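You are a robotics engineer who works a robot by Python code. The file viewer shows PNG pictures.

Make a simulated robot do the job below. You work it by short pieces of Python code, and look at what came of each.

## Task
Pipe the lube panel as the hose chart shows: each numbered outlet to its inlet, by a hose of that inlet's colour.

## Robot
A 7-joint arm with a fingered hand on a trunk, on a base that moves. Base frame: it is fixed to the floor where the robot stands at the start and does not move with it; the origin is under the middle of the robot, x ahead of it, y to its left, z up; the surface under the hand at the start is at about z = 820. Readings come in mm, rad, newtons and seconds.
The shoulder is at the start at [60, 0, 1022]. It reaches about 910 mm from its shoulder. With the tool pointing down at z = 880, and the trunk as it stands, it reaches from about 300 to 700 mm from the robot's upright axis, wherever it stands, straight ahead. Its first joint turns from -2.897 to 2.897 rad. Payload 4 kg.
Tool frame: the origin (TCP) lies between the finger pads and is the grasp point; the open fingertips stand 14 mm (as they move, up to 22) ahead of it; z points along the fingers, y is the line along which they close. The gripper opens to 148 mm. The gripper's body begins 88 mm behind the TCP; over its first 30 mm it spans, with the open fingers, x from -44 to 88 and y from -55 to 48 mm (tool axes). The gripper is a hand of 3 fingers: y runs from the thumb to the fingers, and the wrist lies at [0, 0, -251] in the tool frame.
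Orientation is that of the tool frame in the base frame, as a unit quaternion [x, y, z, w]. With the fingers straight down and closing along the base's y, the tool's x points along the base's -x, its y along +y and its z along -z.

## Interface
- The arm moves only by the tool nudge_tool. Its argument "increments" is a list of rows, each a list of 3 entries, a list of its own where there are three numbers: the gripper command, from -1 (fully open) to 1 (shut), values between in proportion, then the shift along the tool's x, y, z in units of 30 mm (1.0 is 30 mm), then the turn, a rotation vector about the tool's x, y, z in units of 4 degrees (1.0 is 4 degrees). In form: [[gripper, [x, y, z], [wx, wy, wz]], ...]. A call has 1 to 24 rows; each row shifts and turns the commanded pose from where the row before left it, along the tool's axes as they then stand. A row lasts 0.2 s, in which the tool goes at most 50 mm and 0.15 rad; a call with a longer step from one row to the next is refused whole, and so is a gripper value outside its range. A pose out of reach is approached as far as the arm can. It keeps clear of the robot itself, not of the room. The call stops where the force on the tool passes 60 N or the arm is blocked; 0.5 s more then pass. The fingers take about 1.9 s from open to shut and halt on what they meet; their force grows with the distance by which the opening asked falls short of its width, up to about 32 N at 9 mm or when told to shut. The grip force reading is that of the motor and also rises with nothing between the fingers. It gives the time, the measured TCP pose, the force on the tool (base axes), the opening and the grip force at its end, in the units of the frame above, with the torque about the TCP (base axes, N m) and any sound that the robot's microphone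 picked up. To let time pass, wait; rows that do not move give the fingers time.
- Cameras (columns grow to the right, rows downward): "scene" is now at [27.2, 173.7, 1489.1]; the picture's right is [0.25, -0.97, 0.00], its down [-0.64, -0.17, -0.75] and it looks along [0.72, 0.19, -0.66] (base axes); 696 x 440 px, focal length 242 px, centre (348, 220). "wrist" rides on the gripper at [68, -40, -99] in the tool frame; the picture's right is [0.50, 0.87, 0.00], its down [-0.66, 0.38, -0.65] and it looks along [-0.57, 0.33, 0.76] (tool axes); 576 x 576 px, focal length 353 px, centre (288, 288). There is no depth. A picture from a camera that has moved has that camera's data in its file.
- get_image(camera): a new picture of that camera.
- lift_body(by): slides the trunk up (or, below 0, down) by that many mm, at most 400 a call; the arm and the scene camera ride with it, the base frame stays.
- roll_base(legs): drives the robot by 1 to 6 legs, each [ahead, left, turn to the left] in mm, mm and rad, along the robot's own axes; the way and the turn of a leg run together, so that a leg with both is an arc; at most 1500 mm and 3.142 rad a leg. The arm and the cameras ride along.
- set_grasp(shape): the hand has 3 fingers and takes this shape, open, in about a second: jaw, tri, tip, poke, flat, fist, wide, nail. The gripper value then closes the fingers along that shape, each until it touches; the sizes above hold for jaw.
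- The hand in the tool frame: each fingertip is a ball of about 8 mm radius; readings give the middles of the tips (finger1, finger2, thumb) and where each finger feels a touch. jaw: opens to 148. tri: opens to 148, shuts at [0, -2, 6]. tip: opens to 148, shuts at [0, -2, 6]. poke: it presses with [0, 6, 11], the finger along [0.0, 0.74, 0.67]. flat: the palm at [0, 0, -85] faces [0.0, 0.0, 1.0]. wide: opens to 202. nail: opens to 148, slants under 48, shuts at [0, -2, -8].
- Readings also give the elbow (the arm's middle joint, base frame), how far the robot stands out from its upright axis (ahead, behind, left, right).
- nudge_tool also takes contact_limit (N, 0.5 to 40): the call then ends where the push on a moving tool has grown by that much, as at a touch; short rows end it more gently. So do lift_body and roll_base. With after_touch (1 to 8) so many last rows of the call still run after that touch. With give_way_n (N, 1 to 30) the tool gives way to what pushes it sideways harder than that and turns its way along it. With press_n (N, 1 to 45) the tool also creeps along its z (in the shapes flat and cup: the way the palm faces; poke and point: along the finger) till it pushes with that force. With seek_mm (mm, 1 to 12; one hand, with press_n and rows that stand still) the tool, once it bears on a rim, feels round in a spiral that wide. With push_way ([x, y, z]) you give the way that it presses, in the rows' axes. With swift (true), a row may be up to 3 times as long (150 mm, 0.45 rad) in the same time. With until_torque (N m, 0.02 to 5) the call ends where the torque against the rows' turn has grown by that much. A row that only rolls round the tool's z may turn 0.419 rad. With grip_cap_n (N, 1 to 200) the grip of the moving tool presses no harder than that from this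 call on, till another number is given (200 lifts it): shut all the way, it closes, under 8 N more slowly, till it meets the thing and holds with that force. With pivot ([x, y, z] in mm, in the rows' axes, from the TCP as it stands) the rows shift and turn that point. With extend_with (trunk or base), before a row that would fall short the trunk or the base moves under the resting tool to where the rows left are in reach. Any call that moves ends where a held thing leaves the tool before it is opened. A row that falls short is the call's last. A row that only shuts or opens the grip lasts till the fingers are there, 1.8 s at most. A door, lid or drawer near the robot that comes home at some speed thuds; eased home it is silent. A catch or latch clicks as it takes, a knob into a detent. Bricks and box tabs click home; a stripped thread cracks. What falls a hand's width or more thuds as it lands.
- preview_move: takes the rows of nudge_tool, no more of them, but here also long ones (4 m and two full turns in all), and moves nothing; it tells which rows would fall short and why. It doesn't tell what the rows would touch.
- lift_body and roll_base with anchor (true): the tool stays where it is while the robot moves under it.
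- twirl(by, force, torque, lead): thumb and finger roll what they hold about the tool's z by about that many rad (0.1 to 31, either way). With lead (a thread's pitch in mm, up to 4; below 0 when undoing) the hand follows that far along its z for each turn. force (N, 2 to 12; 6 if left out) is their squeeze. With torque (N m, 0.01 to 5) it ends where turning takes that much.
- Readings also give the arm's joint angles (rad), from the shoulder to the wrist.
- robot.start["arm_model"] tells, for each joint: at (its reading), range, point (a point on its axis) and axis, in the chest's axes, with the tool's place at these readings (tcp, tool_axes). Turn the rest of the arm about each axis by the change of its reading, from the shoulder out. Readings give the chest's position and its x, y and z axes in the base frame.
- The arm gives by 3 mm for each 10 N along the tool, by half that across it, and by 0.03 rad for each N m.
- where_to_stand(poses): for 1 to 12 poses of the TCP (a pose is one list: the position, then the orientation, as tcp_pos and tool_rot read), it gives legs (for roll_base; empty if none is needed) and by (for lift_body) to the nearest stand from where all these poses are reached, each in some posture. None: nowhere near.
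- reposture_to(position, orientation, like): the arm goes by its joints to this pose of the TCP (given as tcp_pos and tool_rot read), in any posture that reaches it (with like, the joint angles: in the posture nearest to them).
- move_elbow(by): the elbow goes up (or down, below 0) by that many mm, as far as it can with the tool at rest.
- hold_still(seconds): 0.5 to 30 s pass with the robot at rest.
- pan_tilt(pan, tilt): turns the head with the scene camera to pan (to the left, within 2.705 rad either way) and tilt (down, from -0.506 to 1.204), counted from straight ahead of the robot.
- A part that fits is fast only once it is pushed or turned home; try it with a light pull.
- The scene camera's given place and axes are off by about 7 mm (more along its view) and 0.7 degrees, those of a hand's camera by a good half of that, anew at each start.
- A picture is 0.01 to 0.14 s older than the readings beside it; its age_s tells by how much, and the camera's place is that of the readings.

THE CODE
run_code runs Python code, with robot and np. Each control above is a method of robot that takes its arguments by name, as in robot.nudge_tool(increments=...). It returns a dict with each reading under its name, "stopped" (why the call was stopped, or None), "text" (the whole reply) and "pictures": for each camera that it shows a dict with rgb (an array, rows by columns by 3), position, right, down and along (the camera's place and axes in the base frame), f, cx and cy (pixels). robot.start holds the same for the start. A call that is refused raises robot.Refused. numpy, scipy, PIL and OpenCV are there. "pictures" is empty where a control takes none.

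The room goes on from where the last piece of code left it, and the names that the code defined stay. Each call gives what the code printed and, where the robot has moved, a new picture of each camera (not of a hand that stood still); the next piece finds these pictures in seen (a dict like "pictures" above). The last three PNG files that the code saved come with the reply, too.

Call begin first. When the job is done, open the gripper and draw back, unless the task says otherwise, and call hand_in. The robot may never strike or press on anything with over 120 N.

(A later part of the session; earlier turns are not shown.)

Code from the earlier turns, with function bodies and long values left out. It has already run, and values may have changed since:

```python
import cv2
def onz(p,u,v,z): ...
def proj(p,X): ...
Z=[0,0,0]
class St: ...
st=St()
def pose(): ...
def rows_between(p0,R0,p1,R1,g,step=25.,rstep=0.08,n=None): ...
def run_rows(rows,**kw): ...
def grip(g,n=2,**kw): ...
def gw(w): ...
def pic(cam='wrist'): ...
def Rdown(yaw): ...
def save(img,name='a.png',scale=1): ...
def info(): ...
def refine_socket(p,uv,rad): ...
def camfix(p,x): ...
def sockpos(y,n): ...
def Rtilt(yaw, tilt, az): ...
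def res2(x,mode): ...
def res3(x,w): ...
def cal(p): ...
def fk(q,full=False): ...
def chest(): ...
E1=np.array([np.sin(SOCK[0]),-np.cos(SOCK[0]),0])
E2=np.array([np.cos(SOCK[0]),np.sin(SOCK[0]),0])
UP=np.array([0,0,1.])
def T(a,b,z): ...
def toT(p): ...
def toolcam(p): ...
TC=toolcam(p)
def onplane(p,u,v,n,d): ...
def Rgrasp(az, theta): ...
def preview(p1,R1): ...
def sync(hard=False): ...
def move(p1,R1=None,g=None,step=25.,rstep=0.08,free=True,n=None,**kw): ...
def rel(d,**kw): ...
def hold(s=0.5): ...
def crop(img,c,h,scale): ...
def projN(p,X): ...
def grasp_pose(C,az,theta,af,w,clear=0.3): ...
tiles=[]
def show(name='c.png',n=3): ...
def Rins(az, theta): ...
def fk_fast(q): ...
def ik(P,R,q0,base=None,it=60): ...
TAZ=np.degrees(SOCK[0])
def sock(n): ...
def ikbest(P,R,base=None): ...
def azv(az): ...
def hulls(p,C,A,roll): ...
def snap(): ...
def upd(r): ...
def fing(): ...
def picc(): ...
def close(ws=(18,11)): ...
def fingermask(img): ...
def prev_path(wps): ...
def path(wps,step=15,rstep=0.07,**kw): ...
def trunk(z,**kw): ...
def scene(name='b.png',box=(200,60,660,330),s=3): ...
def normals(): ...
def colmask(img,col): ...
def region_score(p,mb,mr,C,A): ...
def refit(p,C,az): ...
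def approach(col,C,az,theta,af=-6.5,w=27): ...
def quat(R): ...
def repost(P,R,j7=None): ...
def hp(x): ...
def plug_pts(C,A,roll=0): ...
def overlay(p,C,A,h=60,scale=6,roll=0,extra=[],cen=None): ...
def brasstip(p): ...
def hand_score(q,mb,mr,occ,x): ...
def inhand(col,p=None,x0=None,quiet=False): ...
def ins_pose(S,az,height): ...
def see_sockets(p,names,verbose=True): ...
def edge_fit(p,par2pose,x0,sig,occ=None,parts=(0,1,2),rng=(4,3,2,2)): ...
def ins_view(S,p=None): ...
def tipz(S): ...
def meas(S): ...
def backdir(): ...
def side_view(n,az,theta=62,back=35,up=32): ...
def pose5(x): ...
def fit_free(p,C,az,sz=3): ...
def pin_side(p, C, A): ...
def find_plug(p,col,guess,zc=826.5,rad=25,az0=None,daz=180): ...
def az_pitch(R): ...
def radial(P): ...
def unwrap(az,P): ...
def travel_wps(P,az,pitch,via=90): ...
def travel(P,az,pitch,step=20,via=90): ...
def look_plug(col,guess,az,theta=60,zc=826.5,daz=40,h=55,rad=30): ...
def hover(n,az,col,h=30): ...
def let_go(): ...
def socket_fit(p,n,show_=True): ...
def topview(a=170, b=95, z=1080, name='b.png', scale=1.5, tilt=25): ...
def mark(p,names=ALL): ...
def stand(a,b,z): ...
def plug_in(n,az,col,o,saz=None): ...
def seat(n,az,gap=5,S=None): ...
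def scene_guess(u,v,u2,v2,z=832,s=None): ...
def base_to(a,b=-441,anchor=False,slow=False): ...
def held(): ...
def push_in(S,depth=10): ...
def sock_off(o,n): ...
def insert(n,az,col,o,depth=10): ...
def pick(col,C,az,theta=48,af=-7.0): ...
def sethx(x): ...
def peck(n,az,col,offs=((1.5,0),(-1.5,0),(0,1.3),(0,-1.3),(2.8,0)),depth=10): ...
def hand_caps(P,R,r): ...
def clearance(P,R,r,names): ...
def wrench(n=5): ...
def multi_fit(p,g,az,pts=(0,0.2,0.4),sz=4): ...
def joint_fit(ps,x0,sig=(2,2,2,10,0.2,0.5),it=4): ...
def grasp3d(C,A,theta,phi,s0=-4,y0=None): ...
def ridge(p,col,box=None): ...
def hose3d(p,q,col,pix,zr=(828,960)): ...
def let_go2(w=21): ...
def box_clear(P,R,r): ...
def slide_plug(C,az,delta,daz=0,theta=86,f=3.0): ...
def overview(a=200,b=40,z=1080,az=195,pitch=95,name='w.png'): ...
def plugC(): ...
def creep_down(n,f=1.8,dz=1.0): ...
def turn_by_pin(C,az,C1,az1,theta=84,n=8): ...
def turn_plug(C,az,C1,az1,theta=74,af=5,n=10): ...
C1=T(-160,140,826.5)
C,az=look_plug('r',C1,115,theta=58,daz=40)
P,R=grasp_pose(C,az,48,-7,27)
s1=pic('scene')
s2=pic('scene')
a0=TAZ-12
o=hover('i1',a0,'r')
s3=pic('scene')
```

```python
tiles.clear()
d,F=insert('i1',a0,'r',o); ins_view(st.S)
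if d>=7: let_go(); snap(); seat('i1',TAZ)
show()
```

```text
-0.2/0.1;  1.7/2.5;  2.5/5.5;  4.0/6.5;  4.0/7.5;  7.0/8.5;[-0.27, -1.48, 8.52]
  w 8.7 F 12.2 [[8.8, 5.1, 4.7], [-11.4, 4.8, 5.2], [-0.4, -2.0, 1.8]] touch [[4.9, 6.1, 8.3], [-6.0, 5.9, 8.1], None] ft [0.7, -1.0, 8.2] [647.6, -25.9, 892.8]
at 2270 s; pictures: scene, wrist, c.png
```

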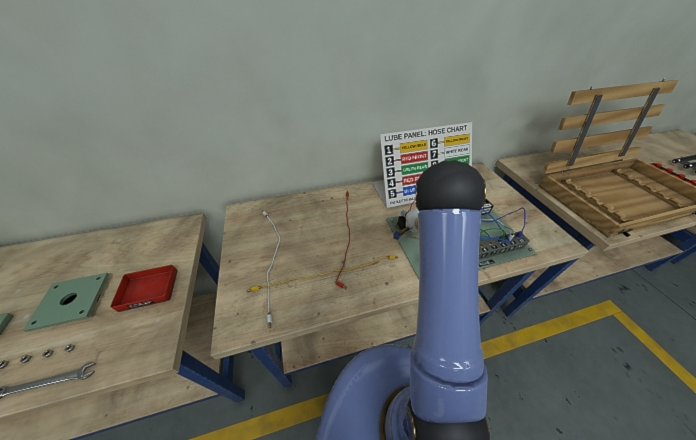

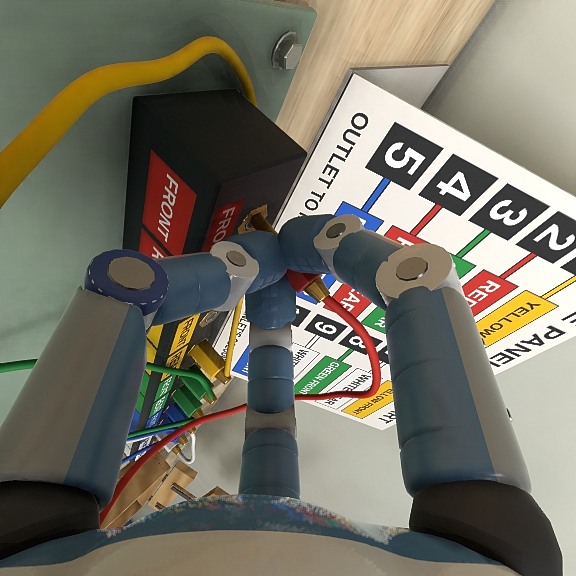

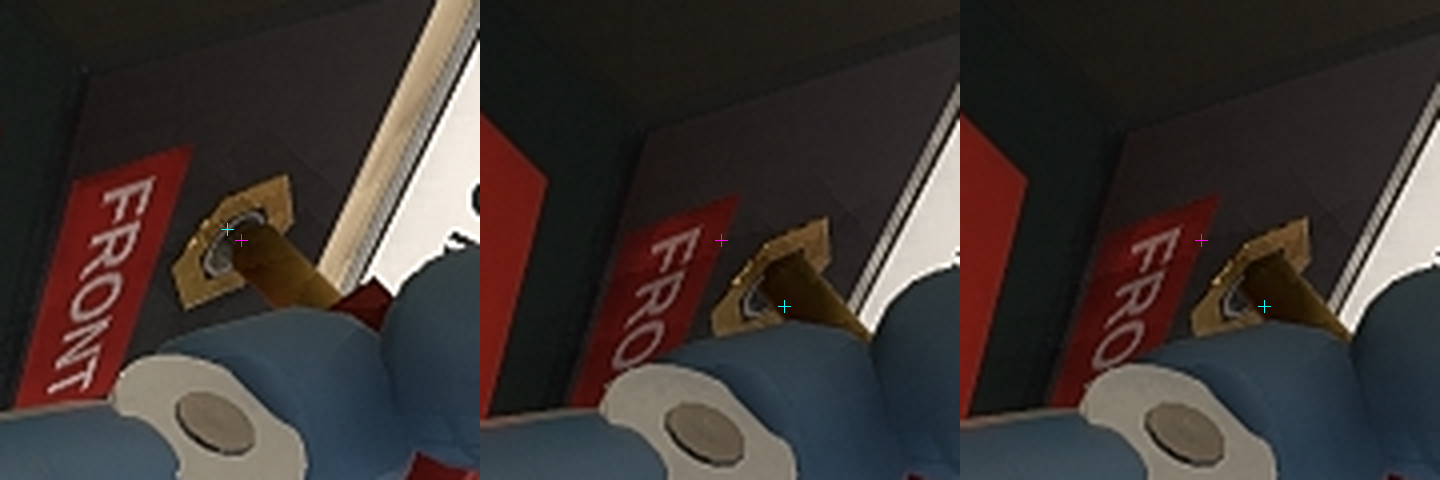

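```python
tiles.clear()
S=st.S; pr=picc()
move(st.cp+UP*12,step=1.5,free=False); hold(); sync(); fing(); held()
p=pic(); x_old=st.hx.copy(); xs=[]
for ds,th in ((3,50),(5,46),(5,54)):
    x0=x_old.copy(); x0[:3]-=hp(x_old)[1]*ds; x0[3]=th; xs.append(inhand('r',p=p,x0=x0))
show()
save(pr['rgb'][170:330,200:360],'w.png',7)
```

```text
w 6.3 F 5.6 [[9.7, 3.6, 4.9], [-11.6, 4.0, 5.3], [0.1, -3.9, 4.0]] touch [[5.1, 4.2, 7.2], [-5.5, 5.1, 8.2], None] ft [0.0, 0.5, 0.0] [649.4, -24.4, 901.8]
inhand [-0.34  7.86 13.85 56.91  0.83 -0.14] tip [  0.03 -13.09  27.5 ] edge 0.25 n 57 fingers s -1.4 h 9.5
inhand [-0.53  6.26 12.72 49.17 -0.12  0.11] tip [ -0.58 -12.66  29.07] edge 0.38 n 55 fingers s -3.1 h 7.4
inhand [-0.3   7.79 13.8  56.54  0.65  0.21] tip [ -0.01 -13.07  27.58] edge 0.25 n 56 fingers s -1.5 h 9.5
at 2273 s; pictures: scene, wrist, c.png, w.png
```

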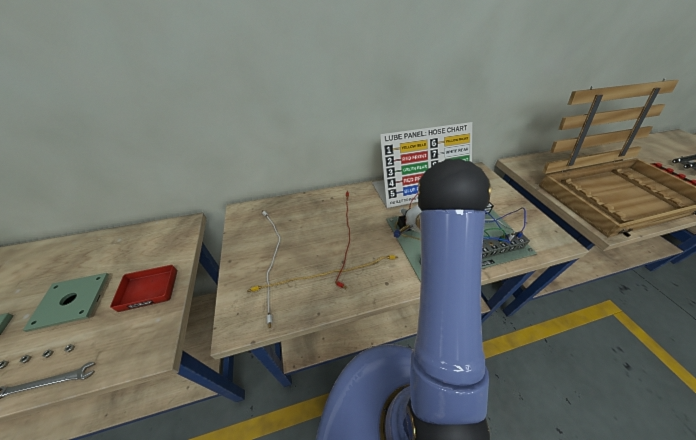

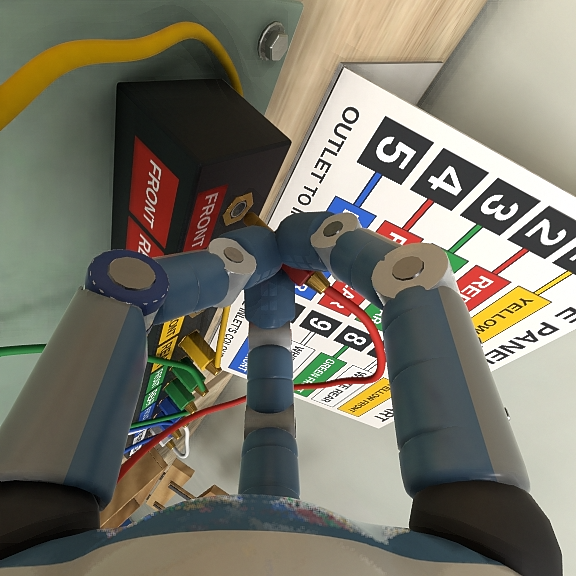

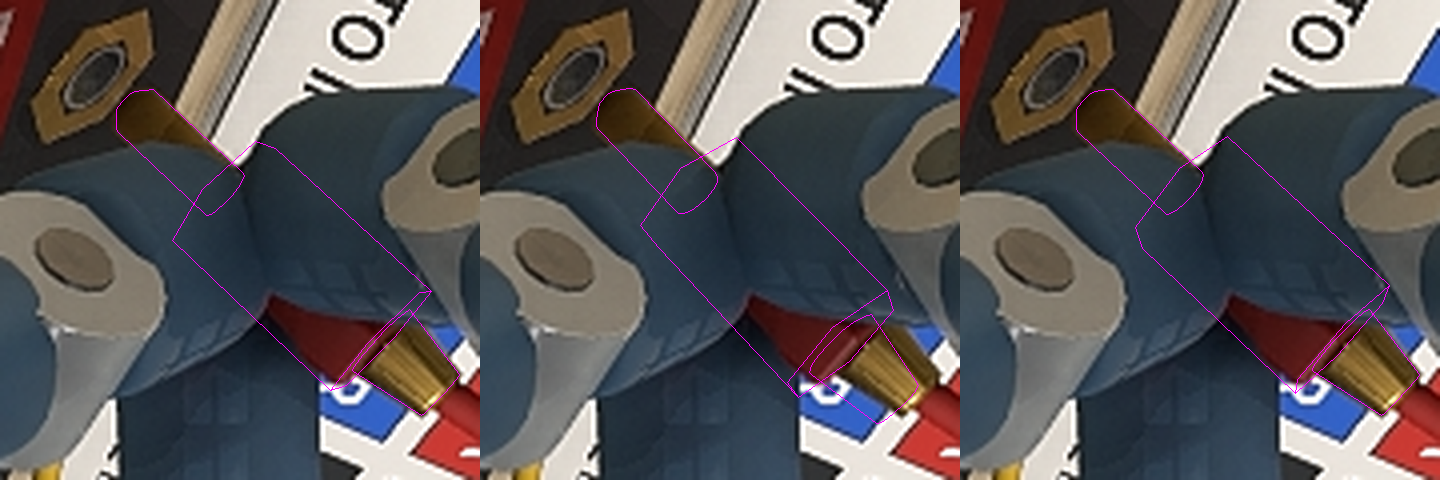

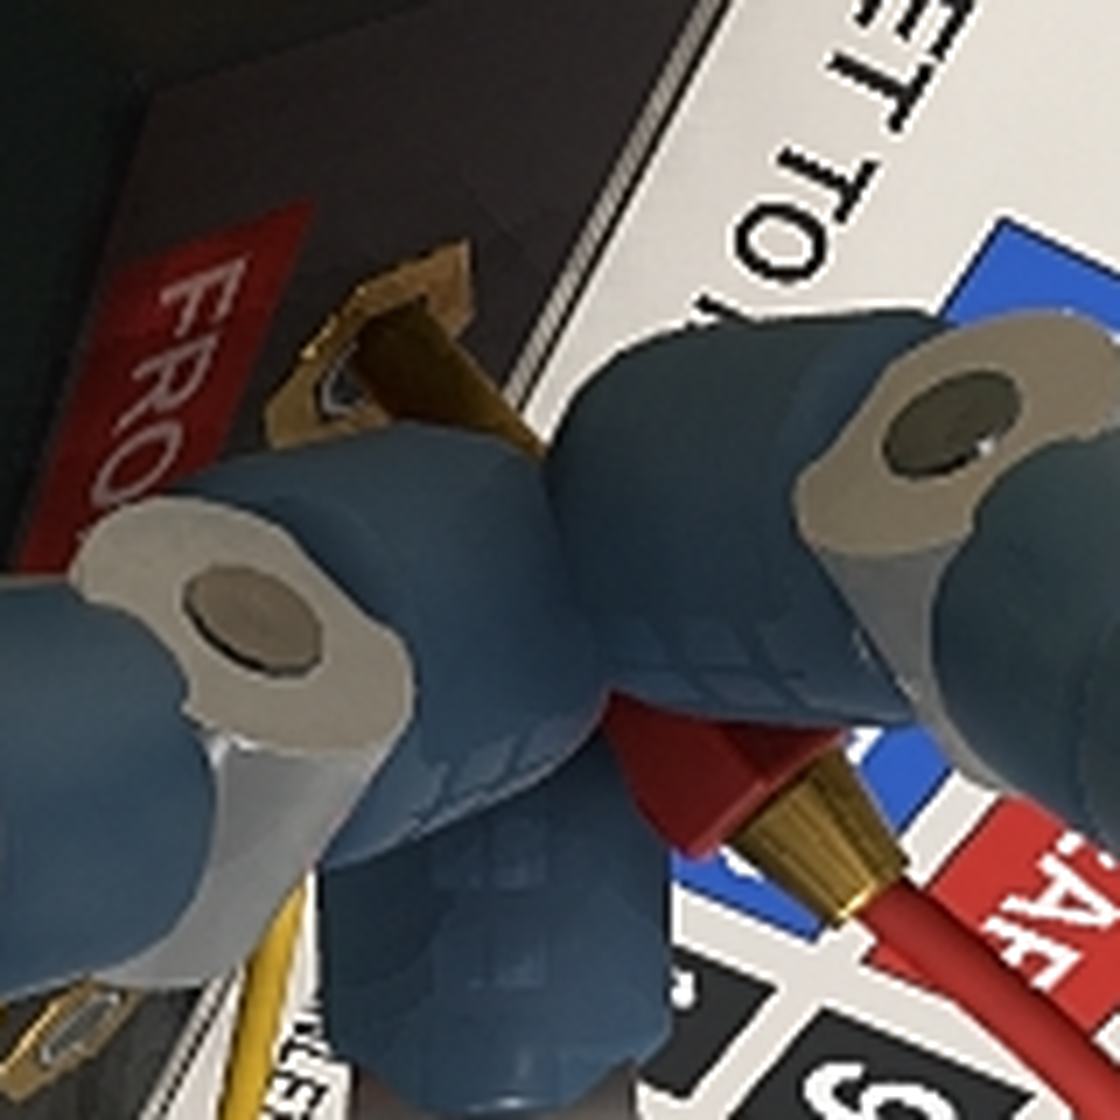

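```python
tiles.clear()
def see_hole(p,S):
    occ=fingermask(p['rgb']).astype(np.uint8); C_,A_,ro=hp(st.hx)
    for Pp in plug_pts(C_,A_,ro): cv2.fillConvexPoly(occ,cv2.convexHull(projN(TC,Pp).astype(np.int32)),1)
    occ=cv2.dilate(occ,np.ones((3,3)))
    g=np.arange(-15,15.01,0.25); aa,bb=np.meshgrid(g,g); X=S+aa.reshape(-1,1)*E1+bb.reshape(-1,1)*E2
    UV=projN(p,X)-0.5; mp=[UV[:,i].reshape(aa.shape).astype(np.float32) for i in (0,1)]
    im=cv2.remap(p['rgb'],*mp,cv2.INTER_LINEAR).astype(np.float32); ok=cv2.remap(occ,*mp,cv2.INTER_NEAREST)==0
    y=np.clip((im[...,0]-im[...,2])/(im.sum(2)+40),0,0.2); best=(-1,0,0)
    for da in np.arange(-4,4.01,0.25):
        for db in np.arange(-4,4.01,0.25):
            rr=np.hypot(aa-da,bb-db); m=ok&(rr<10.5); t=np.clip(np.minimum((rr-4.4)*2,(8.6-rr)*1),0,1)
            best=max(best,(np.corrcoef(y[m],t[m])[0,1],da,db))
    d=S-p['position']; d[2]=0; d/=np.linalg.norm(d); l=np.cross(UP,d); off=best[1]*E1+best[2]*E2
    print('  hole corr %.2f  a %.2f b %.2f  along %.2f lateral %.2f'%(best+(off@d,off@l))); return off,d,l
sethx([-0.32,7.82,13.82,56.7,0.7,0])
S0=sock('i1')
off,d_,l_=see_hole(picc(),S0)
P,R=ins_pose(S0+off,a0,6); move(P,R,step=2,rstep=0.03); hold(); sync(); held(); inhand('r',x0=st.hx)
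off,d_,l_=see_hole(picc(),S0); ins_view(S0+off); fing(); show()
```

```text
hole corr 0.80  a 1.75 b 1.75  along 2.47 lateral -0.06
inhand [-0.26  7.75 13.5  56.8   0.78  0.32] tip [  0.08 -13.17  27.18] edge 0.17 n 60 fingers s -1.3 h 9.2
  hole corr 0.82  a 2.25 b 2.00  along 3.00 lateral -0.29
  w 6.3 F 4.9 [[9.7, 3.6, 4.9], [-11.6, 4.0, 5.3], [0.1, -3.9, 4.0]] touch [[4.7, 2.9, 6.9], [-6.2, 4.8, 10.2], None] ft [0.2, 0.5, 0.1] [648.5, -26.7, 901.1]
at 2274 s; pictures: scene, wrist, c.png
```

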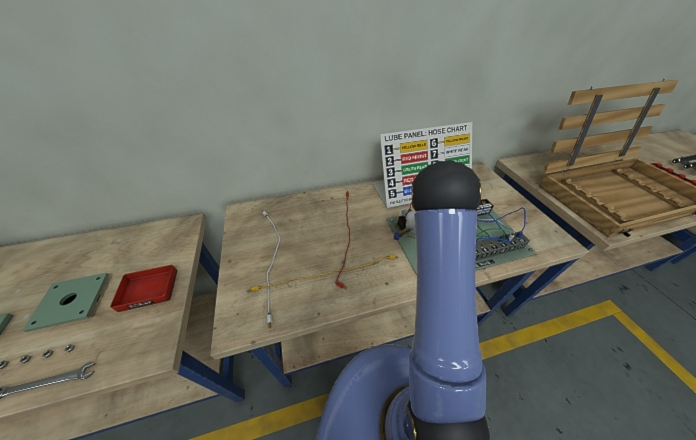

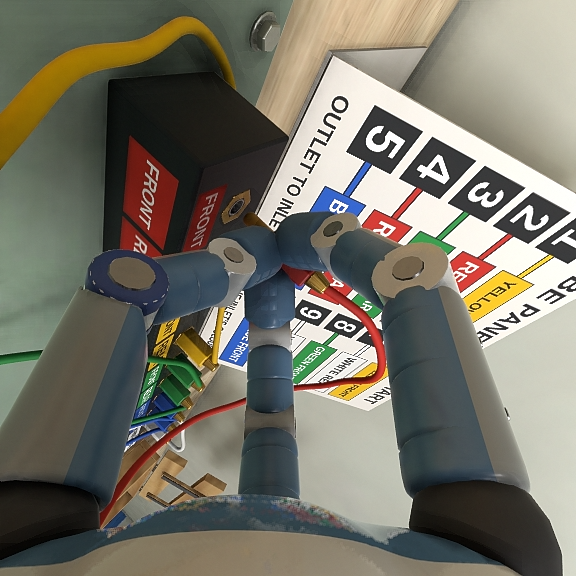

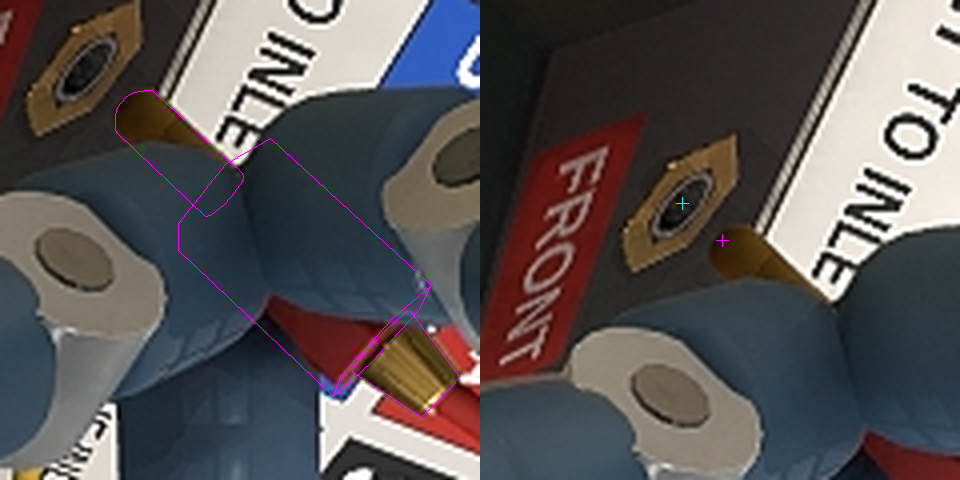

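```python
tiles.clear()
def push_soft(S,depth=9):
    F0=(hold().get('mean force'))[2]
    for k in range(14):
        r=run_rows(rows_between(st.cp,st.cR,st.cp-UP*1.3,st.cR,st.g,n=1)+[[st.g,Z,Z]]*3); st.cp=st.cp-UP*1.3
        d=-tipz(S)[2]; F=r.get('mean force') or r['ft_force']; f=F[2]-0.5*F0; d-=0.35*f; print('  %.1f/%.1f'%(d,F[2]),end=';')
        if r['stopped']: sync(True); break
        if d>=depth or (f>2.2 and d<1.8) or (f>4.8 and d<5.5) or f>7: break
    print(F); return d,F
S=S0+d_*1.9-l_*0.2; st.S=S
P,R=ins_pose(S,a0,1.5); move(P,R,step=2); hold(); sync(); ins_view(S)
d,F=push_soft(S); fing(); ins_view(S); show()
```

```text
0.0/-0.1;  1.3/-0.0;  2.2/1.1;  3.2/1.9;  4.3/2.6;  5.3/3.5;  6.2/4.7;  8.1/2.7;  8.9/4.4;  9.8/5.2;[-0.52, -0.17, 5.24]
  w 6.8 F 11.7 [[10.9, 4.9, 5.5], [-9.7, 5.4, 5.5], [-0.1, -2.4, 2.5]] touch [[4.6, 5.6, 9.1], [-5.8, 5.6, 9.9], None] ft [-1.0, -0.6, 4.8] [647.2, -25.6, 886.3]
at 2286 s; pictures: scene, wrist, c.png
```

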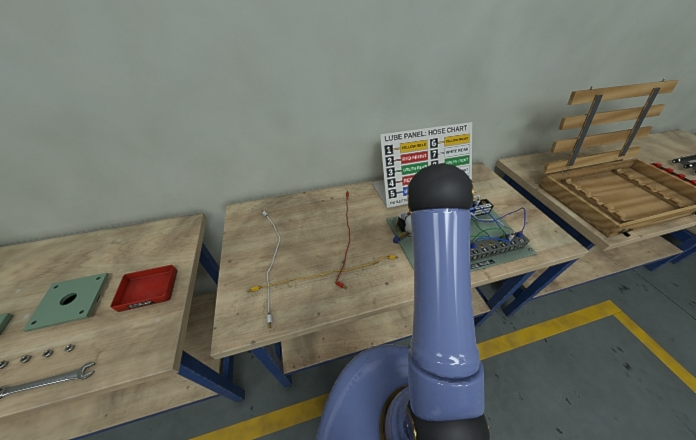

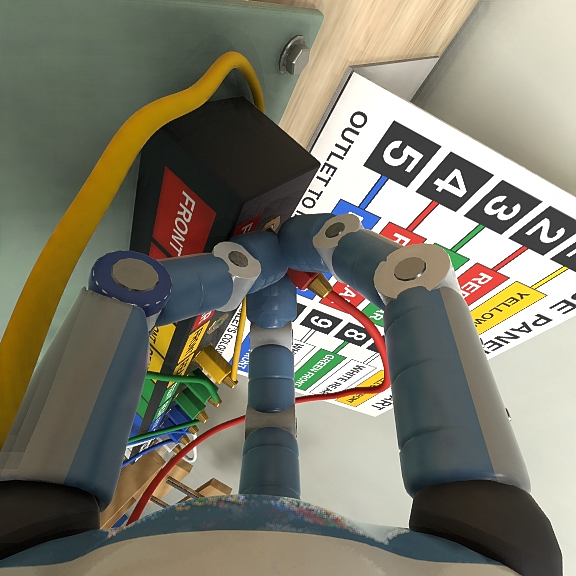

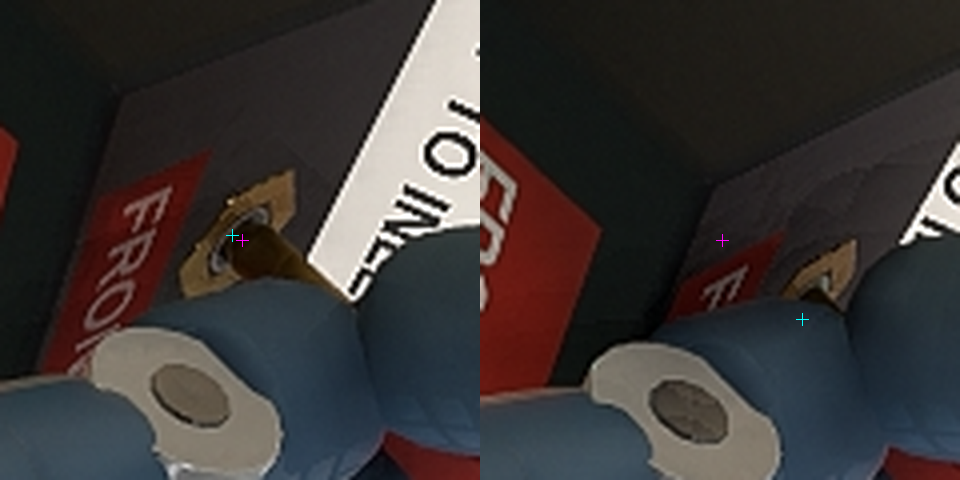

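```python
tiles.clear()
let_go(); snap(); seat('i1',TAZ,S=S0+d_*1.0); show()
```

```text
at [  1.   190.78 943.73] q [-0.066, 1.065, -0.607, 0.747, 0.525, 1.436, -0.607] w 27.2 F 0.1 ft [-0.7, 1.0, -0.3]
  >> heard: snap
  seat i1 41.8/3 41.3/6 41.5/8 40.4/10 39.5/12 35.4/9* 35.3/9 35.0/13 34.1/17 33.9/19 33.7/21 33.7/25 [0.27, 0.16, 25.46] w 7.4 tips z 4.5
at 2314 s; pictures: scene, wrist, c.png
```

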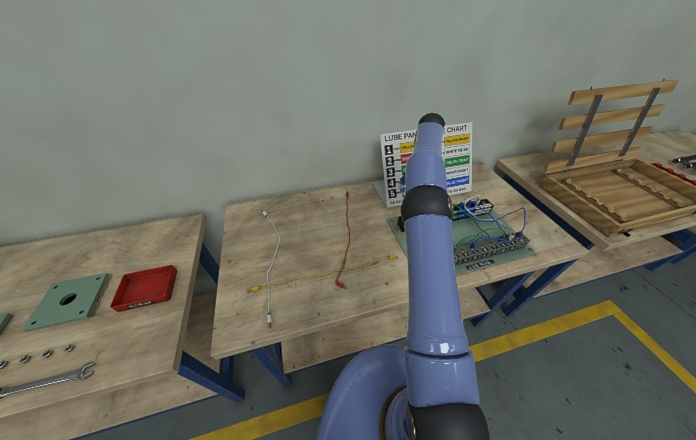

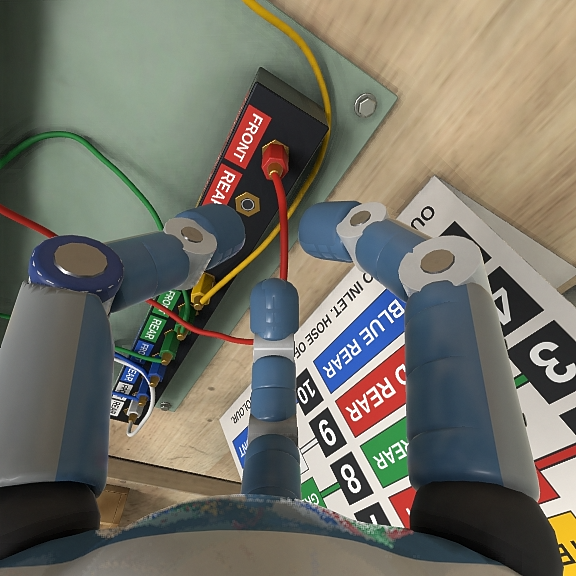

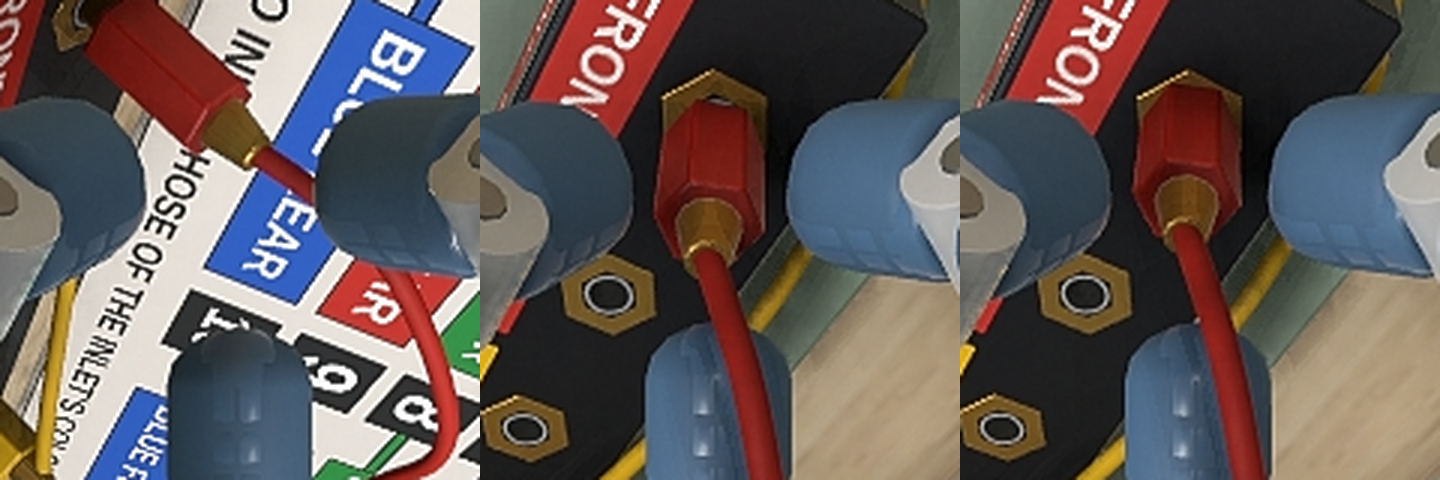

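```python
tiles.clear()
move(st.cp+UP*60-E2*30,step=12)
pv1=overview(60,60,1060)
pv2=overview(-180,90,1060,name='w2.png')
s=scene('b.png',(300,150,560,320),5)
```

```text
at [  59.77   59.76 1059.78] q [-0.04, 0.602, -0.665, 1.26, 0.433, 1.339, -0.869] w 24.1 F 0.0 ft [0.3, -0.3, -0.9]
at [-180.19   90.18 1060.06] q [-0.628, 0.384, -0.674, 1.571, 0.276, 1.19, -0.349] w 147.7 F 0.0 ft [0.0, 0.3, 0.2]
at 2323 s; pictures: scene, wrist, w.png, w2.png, b.png
```

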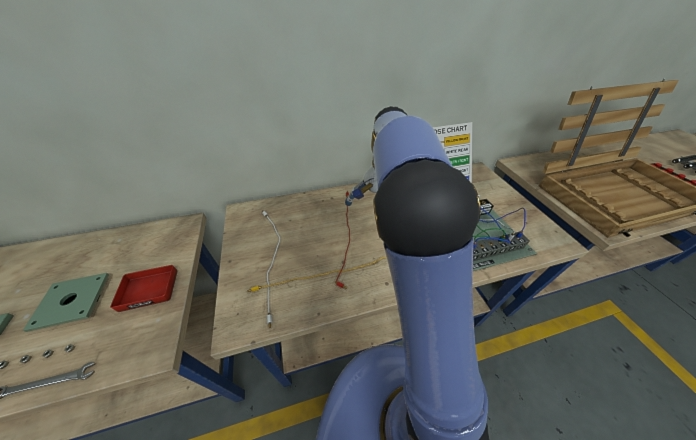

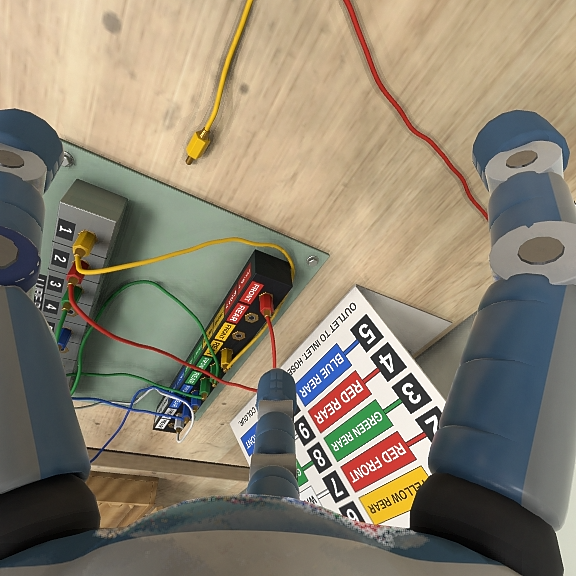

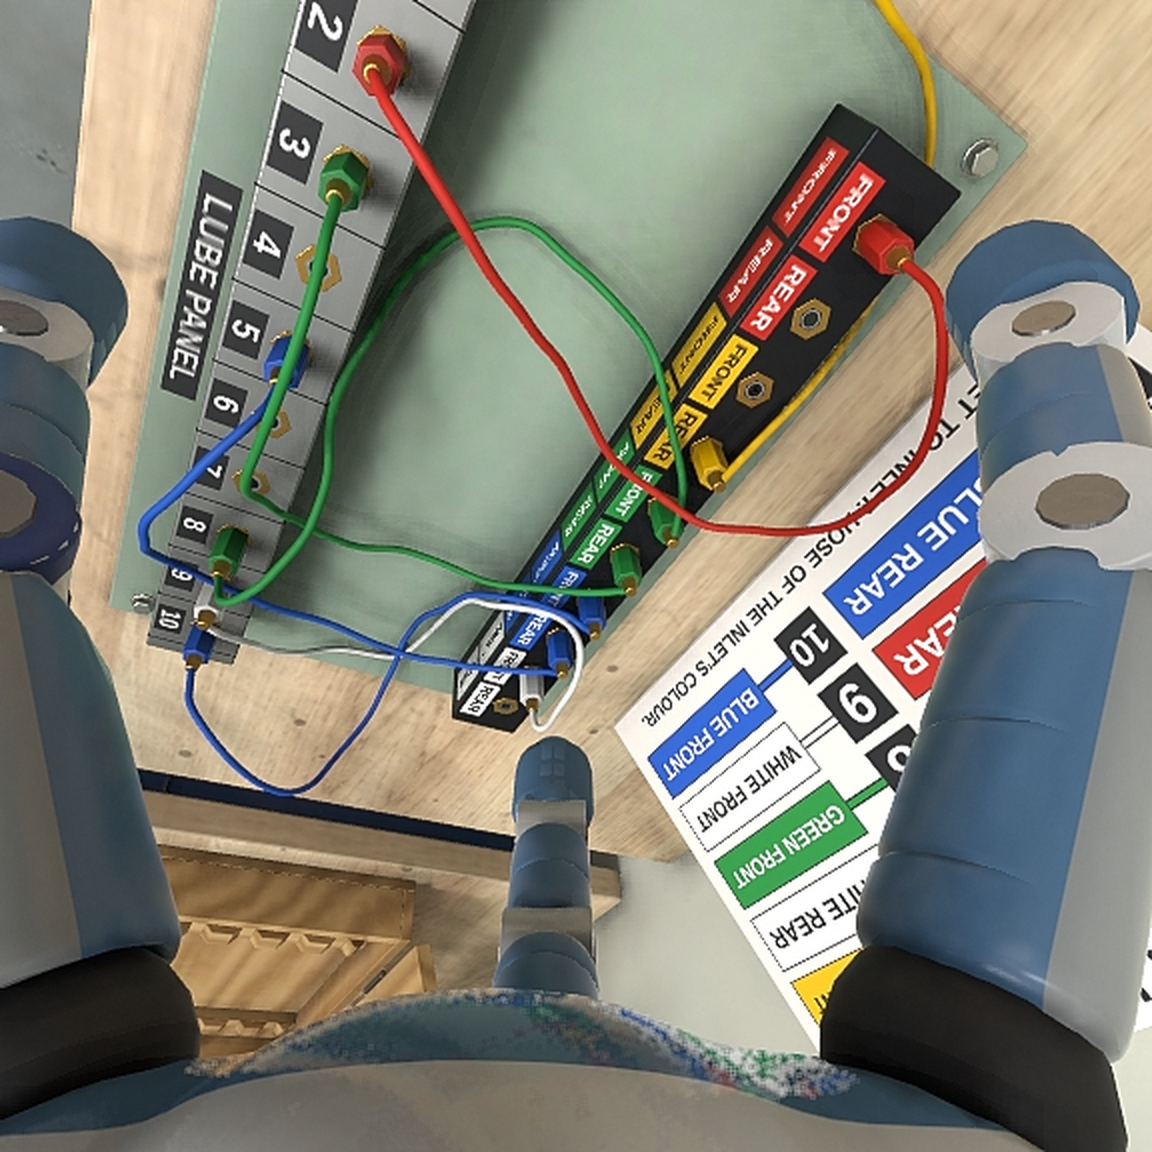

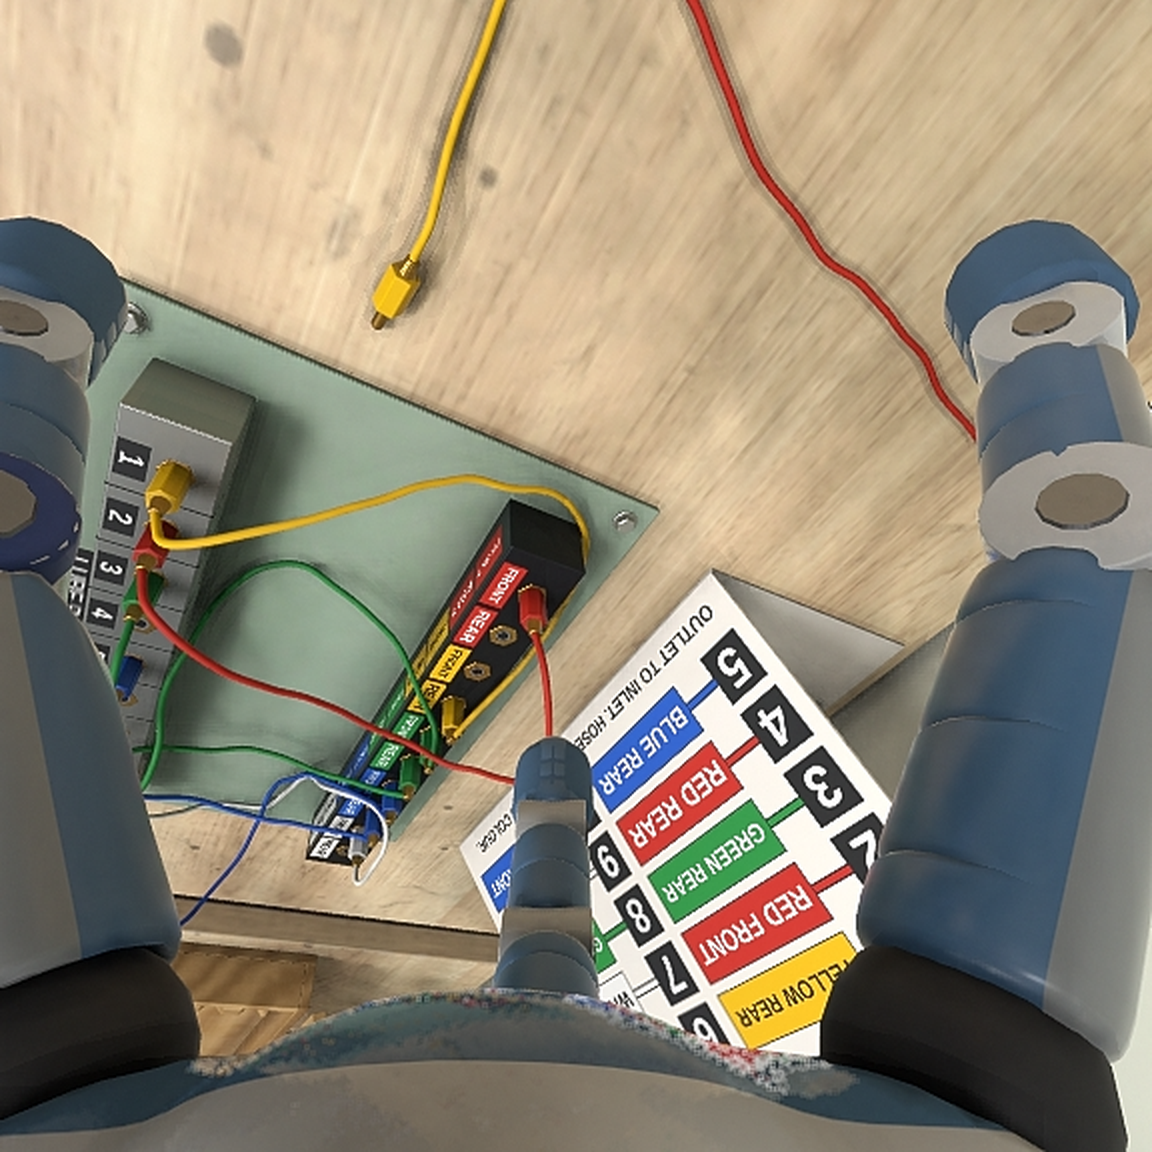

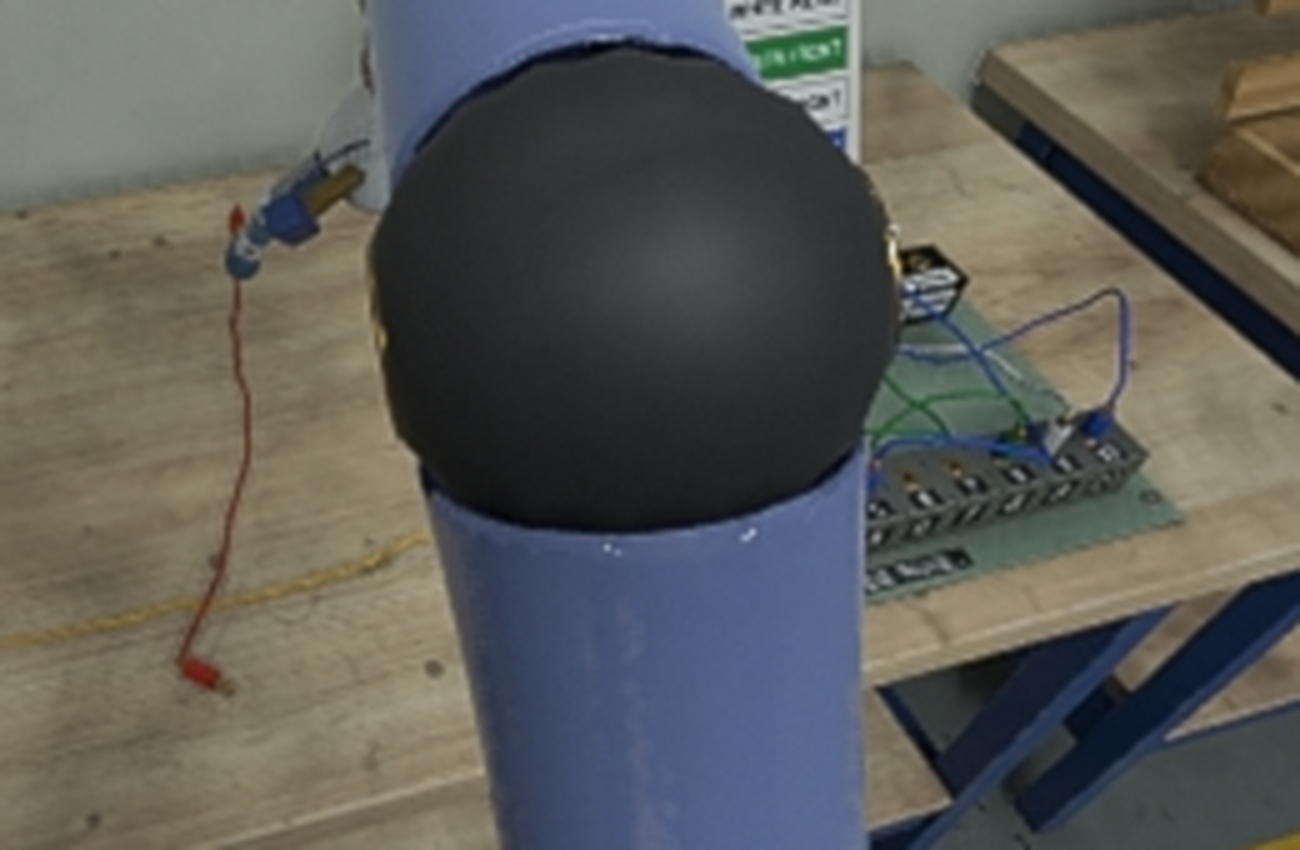

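```python
tiles.clear()
grip(gw(60),n=1); base_to(-330,-470)
travel(T(-75,-70,1000),320,70); path([(T(-70,-68,885),Rgrasp(330,55))],step=15); grip(gw(80),n=1); hold(); sync(); pk=picc(); save(pk['rgb'],'w.png',2)
print(proj(pk,T(-57,-54,826)))
```

```text
base [-329.35 -466.32] 0.006 tcp [-244.27   67.   1060.3 ] q [-0.625, 0.384, -0.672, 1.571, 0.278, 1.19, -0.36]
at [-74.99 -70.26 999.7 ] q [-0.176, 0.077, -0.449, 2.157, -0.199, 0.609, -2.564] w 58.9 F 0.1 ft [-0.6, 0.2, -0.3]
at [-70.05 -67.82 885.12] q [-0.511, 0.428, -0.84, 2.485, -0.473, -0.262, -2.307] w 58.9 F 0.0 ft [0.2, -0.6, -0.8]
[307.16 213.18]
at 2338 s; pictures: scene, wrist, w.png
```

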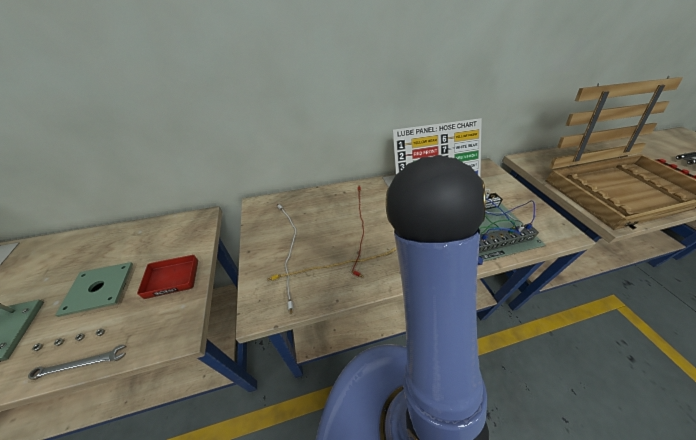

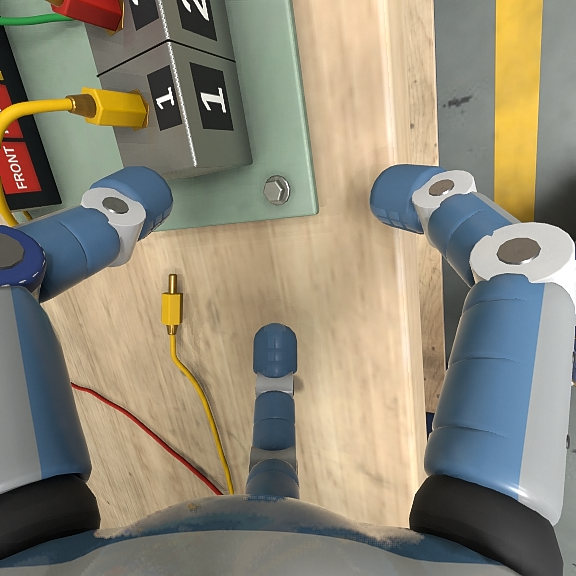

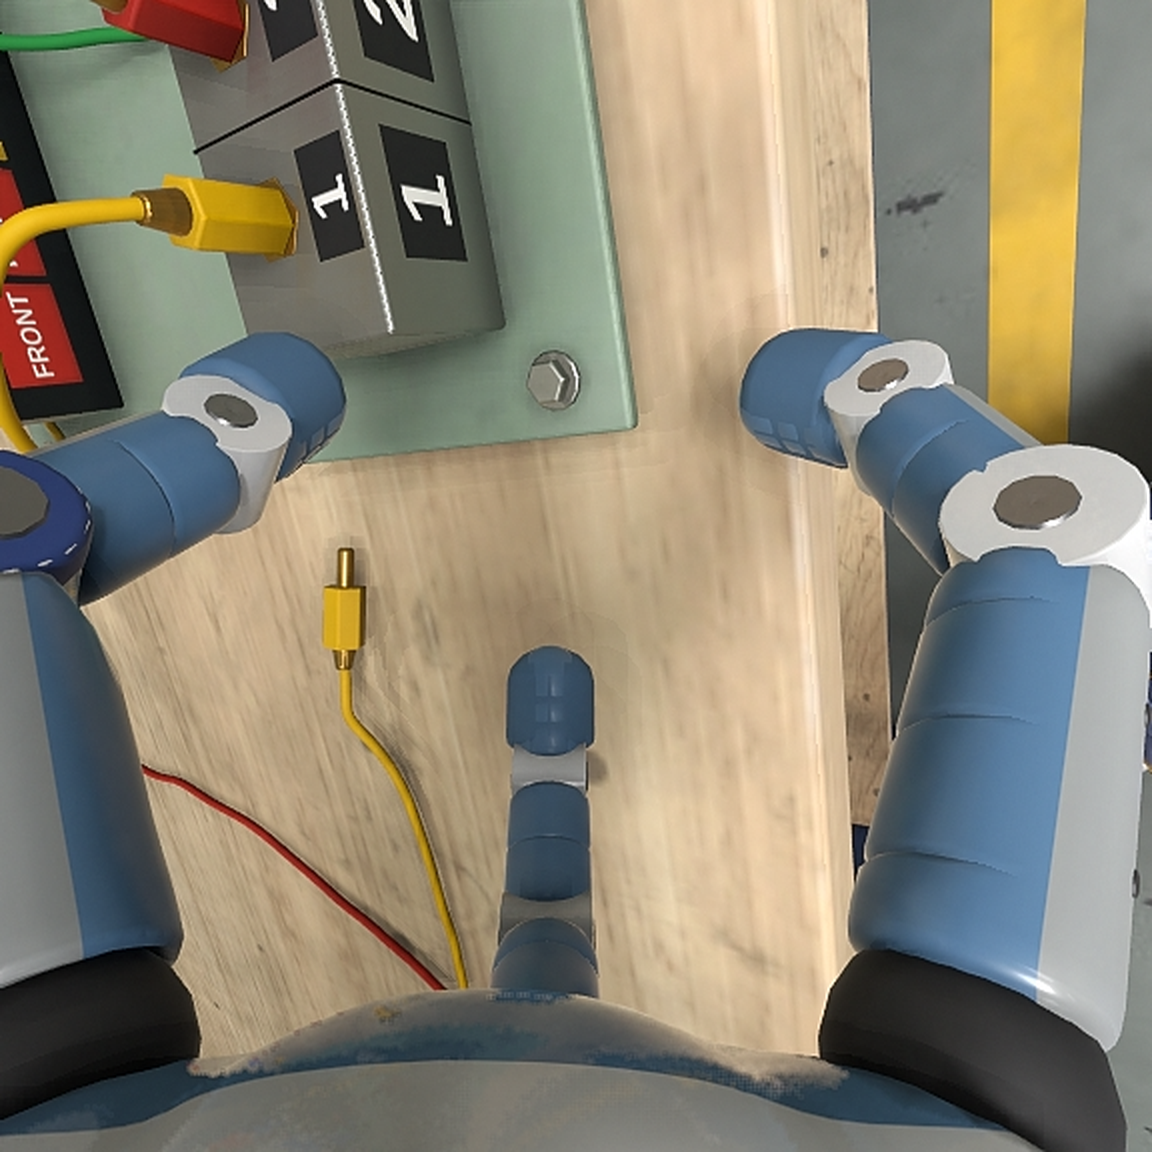

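```python
K=onz(pk,630/2,428/2,826); print(toT(K), toT(onz(pk,310/2,461/2,826)), toT(onz(pk,579/2,10/2,826)))
AZK=TAZ-45+360
Ck=K+azv(AZK)*9+UP*6.5
Pk,Rk=grasp_pose(Ck,AZK,40,-7,24); Pk=Pk-UP*4; print(box_clear(Pk,Rk,21))
gr=T(-314,9,826.5)
for stn in ((-330,-520,1060),(-330,-600,1060),(-400,-600,1060),(-450,-560,1060),(-400,-650,1040)):
    print(stn,ikbest(Pk,Rk,stand(*stn)),ikbest(*grasp_pose(gr,241,48,-7,24),stand(*stn)))
```

```text
[-57.84 -58.34 826.  ] [-57.3   63.49 826.  ] [ 31.94 -59.52 826.  ]
12.0
(-330, -520, 1060) (array([ 0.49,  0.63,  0.36,  2.42, -2.63,  0.84, -0.32]), 0, 0.15) (array([-0.6 ,  1.12, -0.24,  1.07, -0.2 ,  1.58, -0.59]), 0, 0.43)
(-330, -600, 1060) (array([ 0.27,  0.69,  0.24,  2.16, -2.45,  0.69, -0.41]), 0, 0.4) (array([-0.45,  1.45,  0.07,  0.33, -0.48,  1.91, -0.64]), 26.4, 0.1)
(-400, -600, 1060) (array([-0.51,  1.  , -0.91,  2.06, -0.42, -0.51, -1.97]), 0, 0.51) (array([-0.36,  1.46, -0.06,  0.33, -0.43,  1.89, -0.75]), 13.5, 0.11)
(-450, -560, 1060) (array([-0.33,  0.97, -0.88,  2.08, -0.48, -0.62, -2.07]), 0, 0.49) (array([-0.38,  1.23, -0.26,  0.83, -0.28,  1.61, -0.78]), 0, 0.4)
(-400, -650, 1040) (array([-0.48,  0.97, -0.87,  1.89, -0.53, -0.35, -1.88]), 0, 0.67) (array([-0.4 ,  1.43, -0.31,  0.33, -0.18,  1.86, -0.82]), 68.9, 0.14)
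at 2338 s; pictures: none, as the robot has not moved
```

```python
tiles.clear()
path([(T(-70,-50,1010),Rgrasp(320,75))],step=15); base_to(-450,-555)
travel(T(-325,20,1000),241,75)
C,az=look_plug('r',gr,241,theta=58,daz=40); p6=picc(); save(p6['rgb'],'w.png',2); show()
```

```text
at [ -70.1   -50.15 1009.9 ] q [0.148, 0.148, -0.129, 1.998, -0.127, 0.766, -2.63] w 78.9 F 0.0 ft [1.1, -0.2, 0.0]
base [-451.21 -556.12] -0.002 tcp [-188.81 -139.44 1009.5 ] q [0.148, 0.147, -0.129, 2.002, -0.127, 0.759, -2.63]
at [-325.32   20.   1000.5 ] q [-0.321, 0.724, -0.286, 1.154, -0.028, 1.431, -0.967] w 79.0 F 0.0 ft [0.5, -0.5, 1.4]
at [-319.66   14.52  881.36] q [-0.408, 1.037, -0.351, 1.058, -0.124, 1.44, -0.857] w 79.0 F 0.0 ft [0.1, -0.3, -0.1]
plug r T [-314.53    8.24  826.5 ] az 241.2 score 0.85 pin 0.80/0.00 edge 0.10 n 136
at 2350 s; pictures: scene, wrist, w.png, c.png
```

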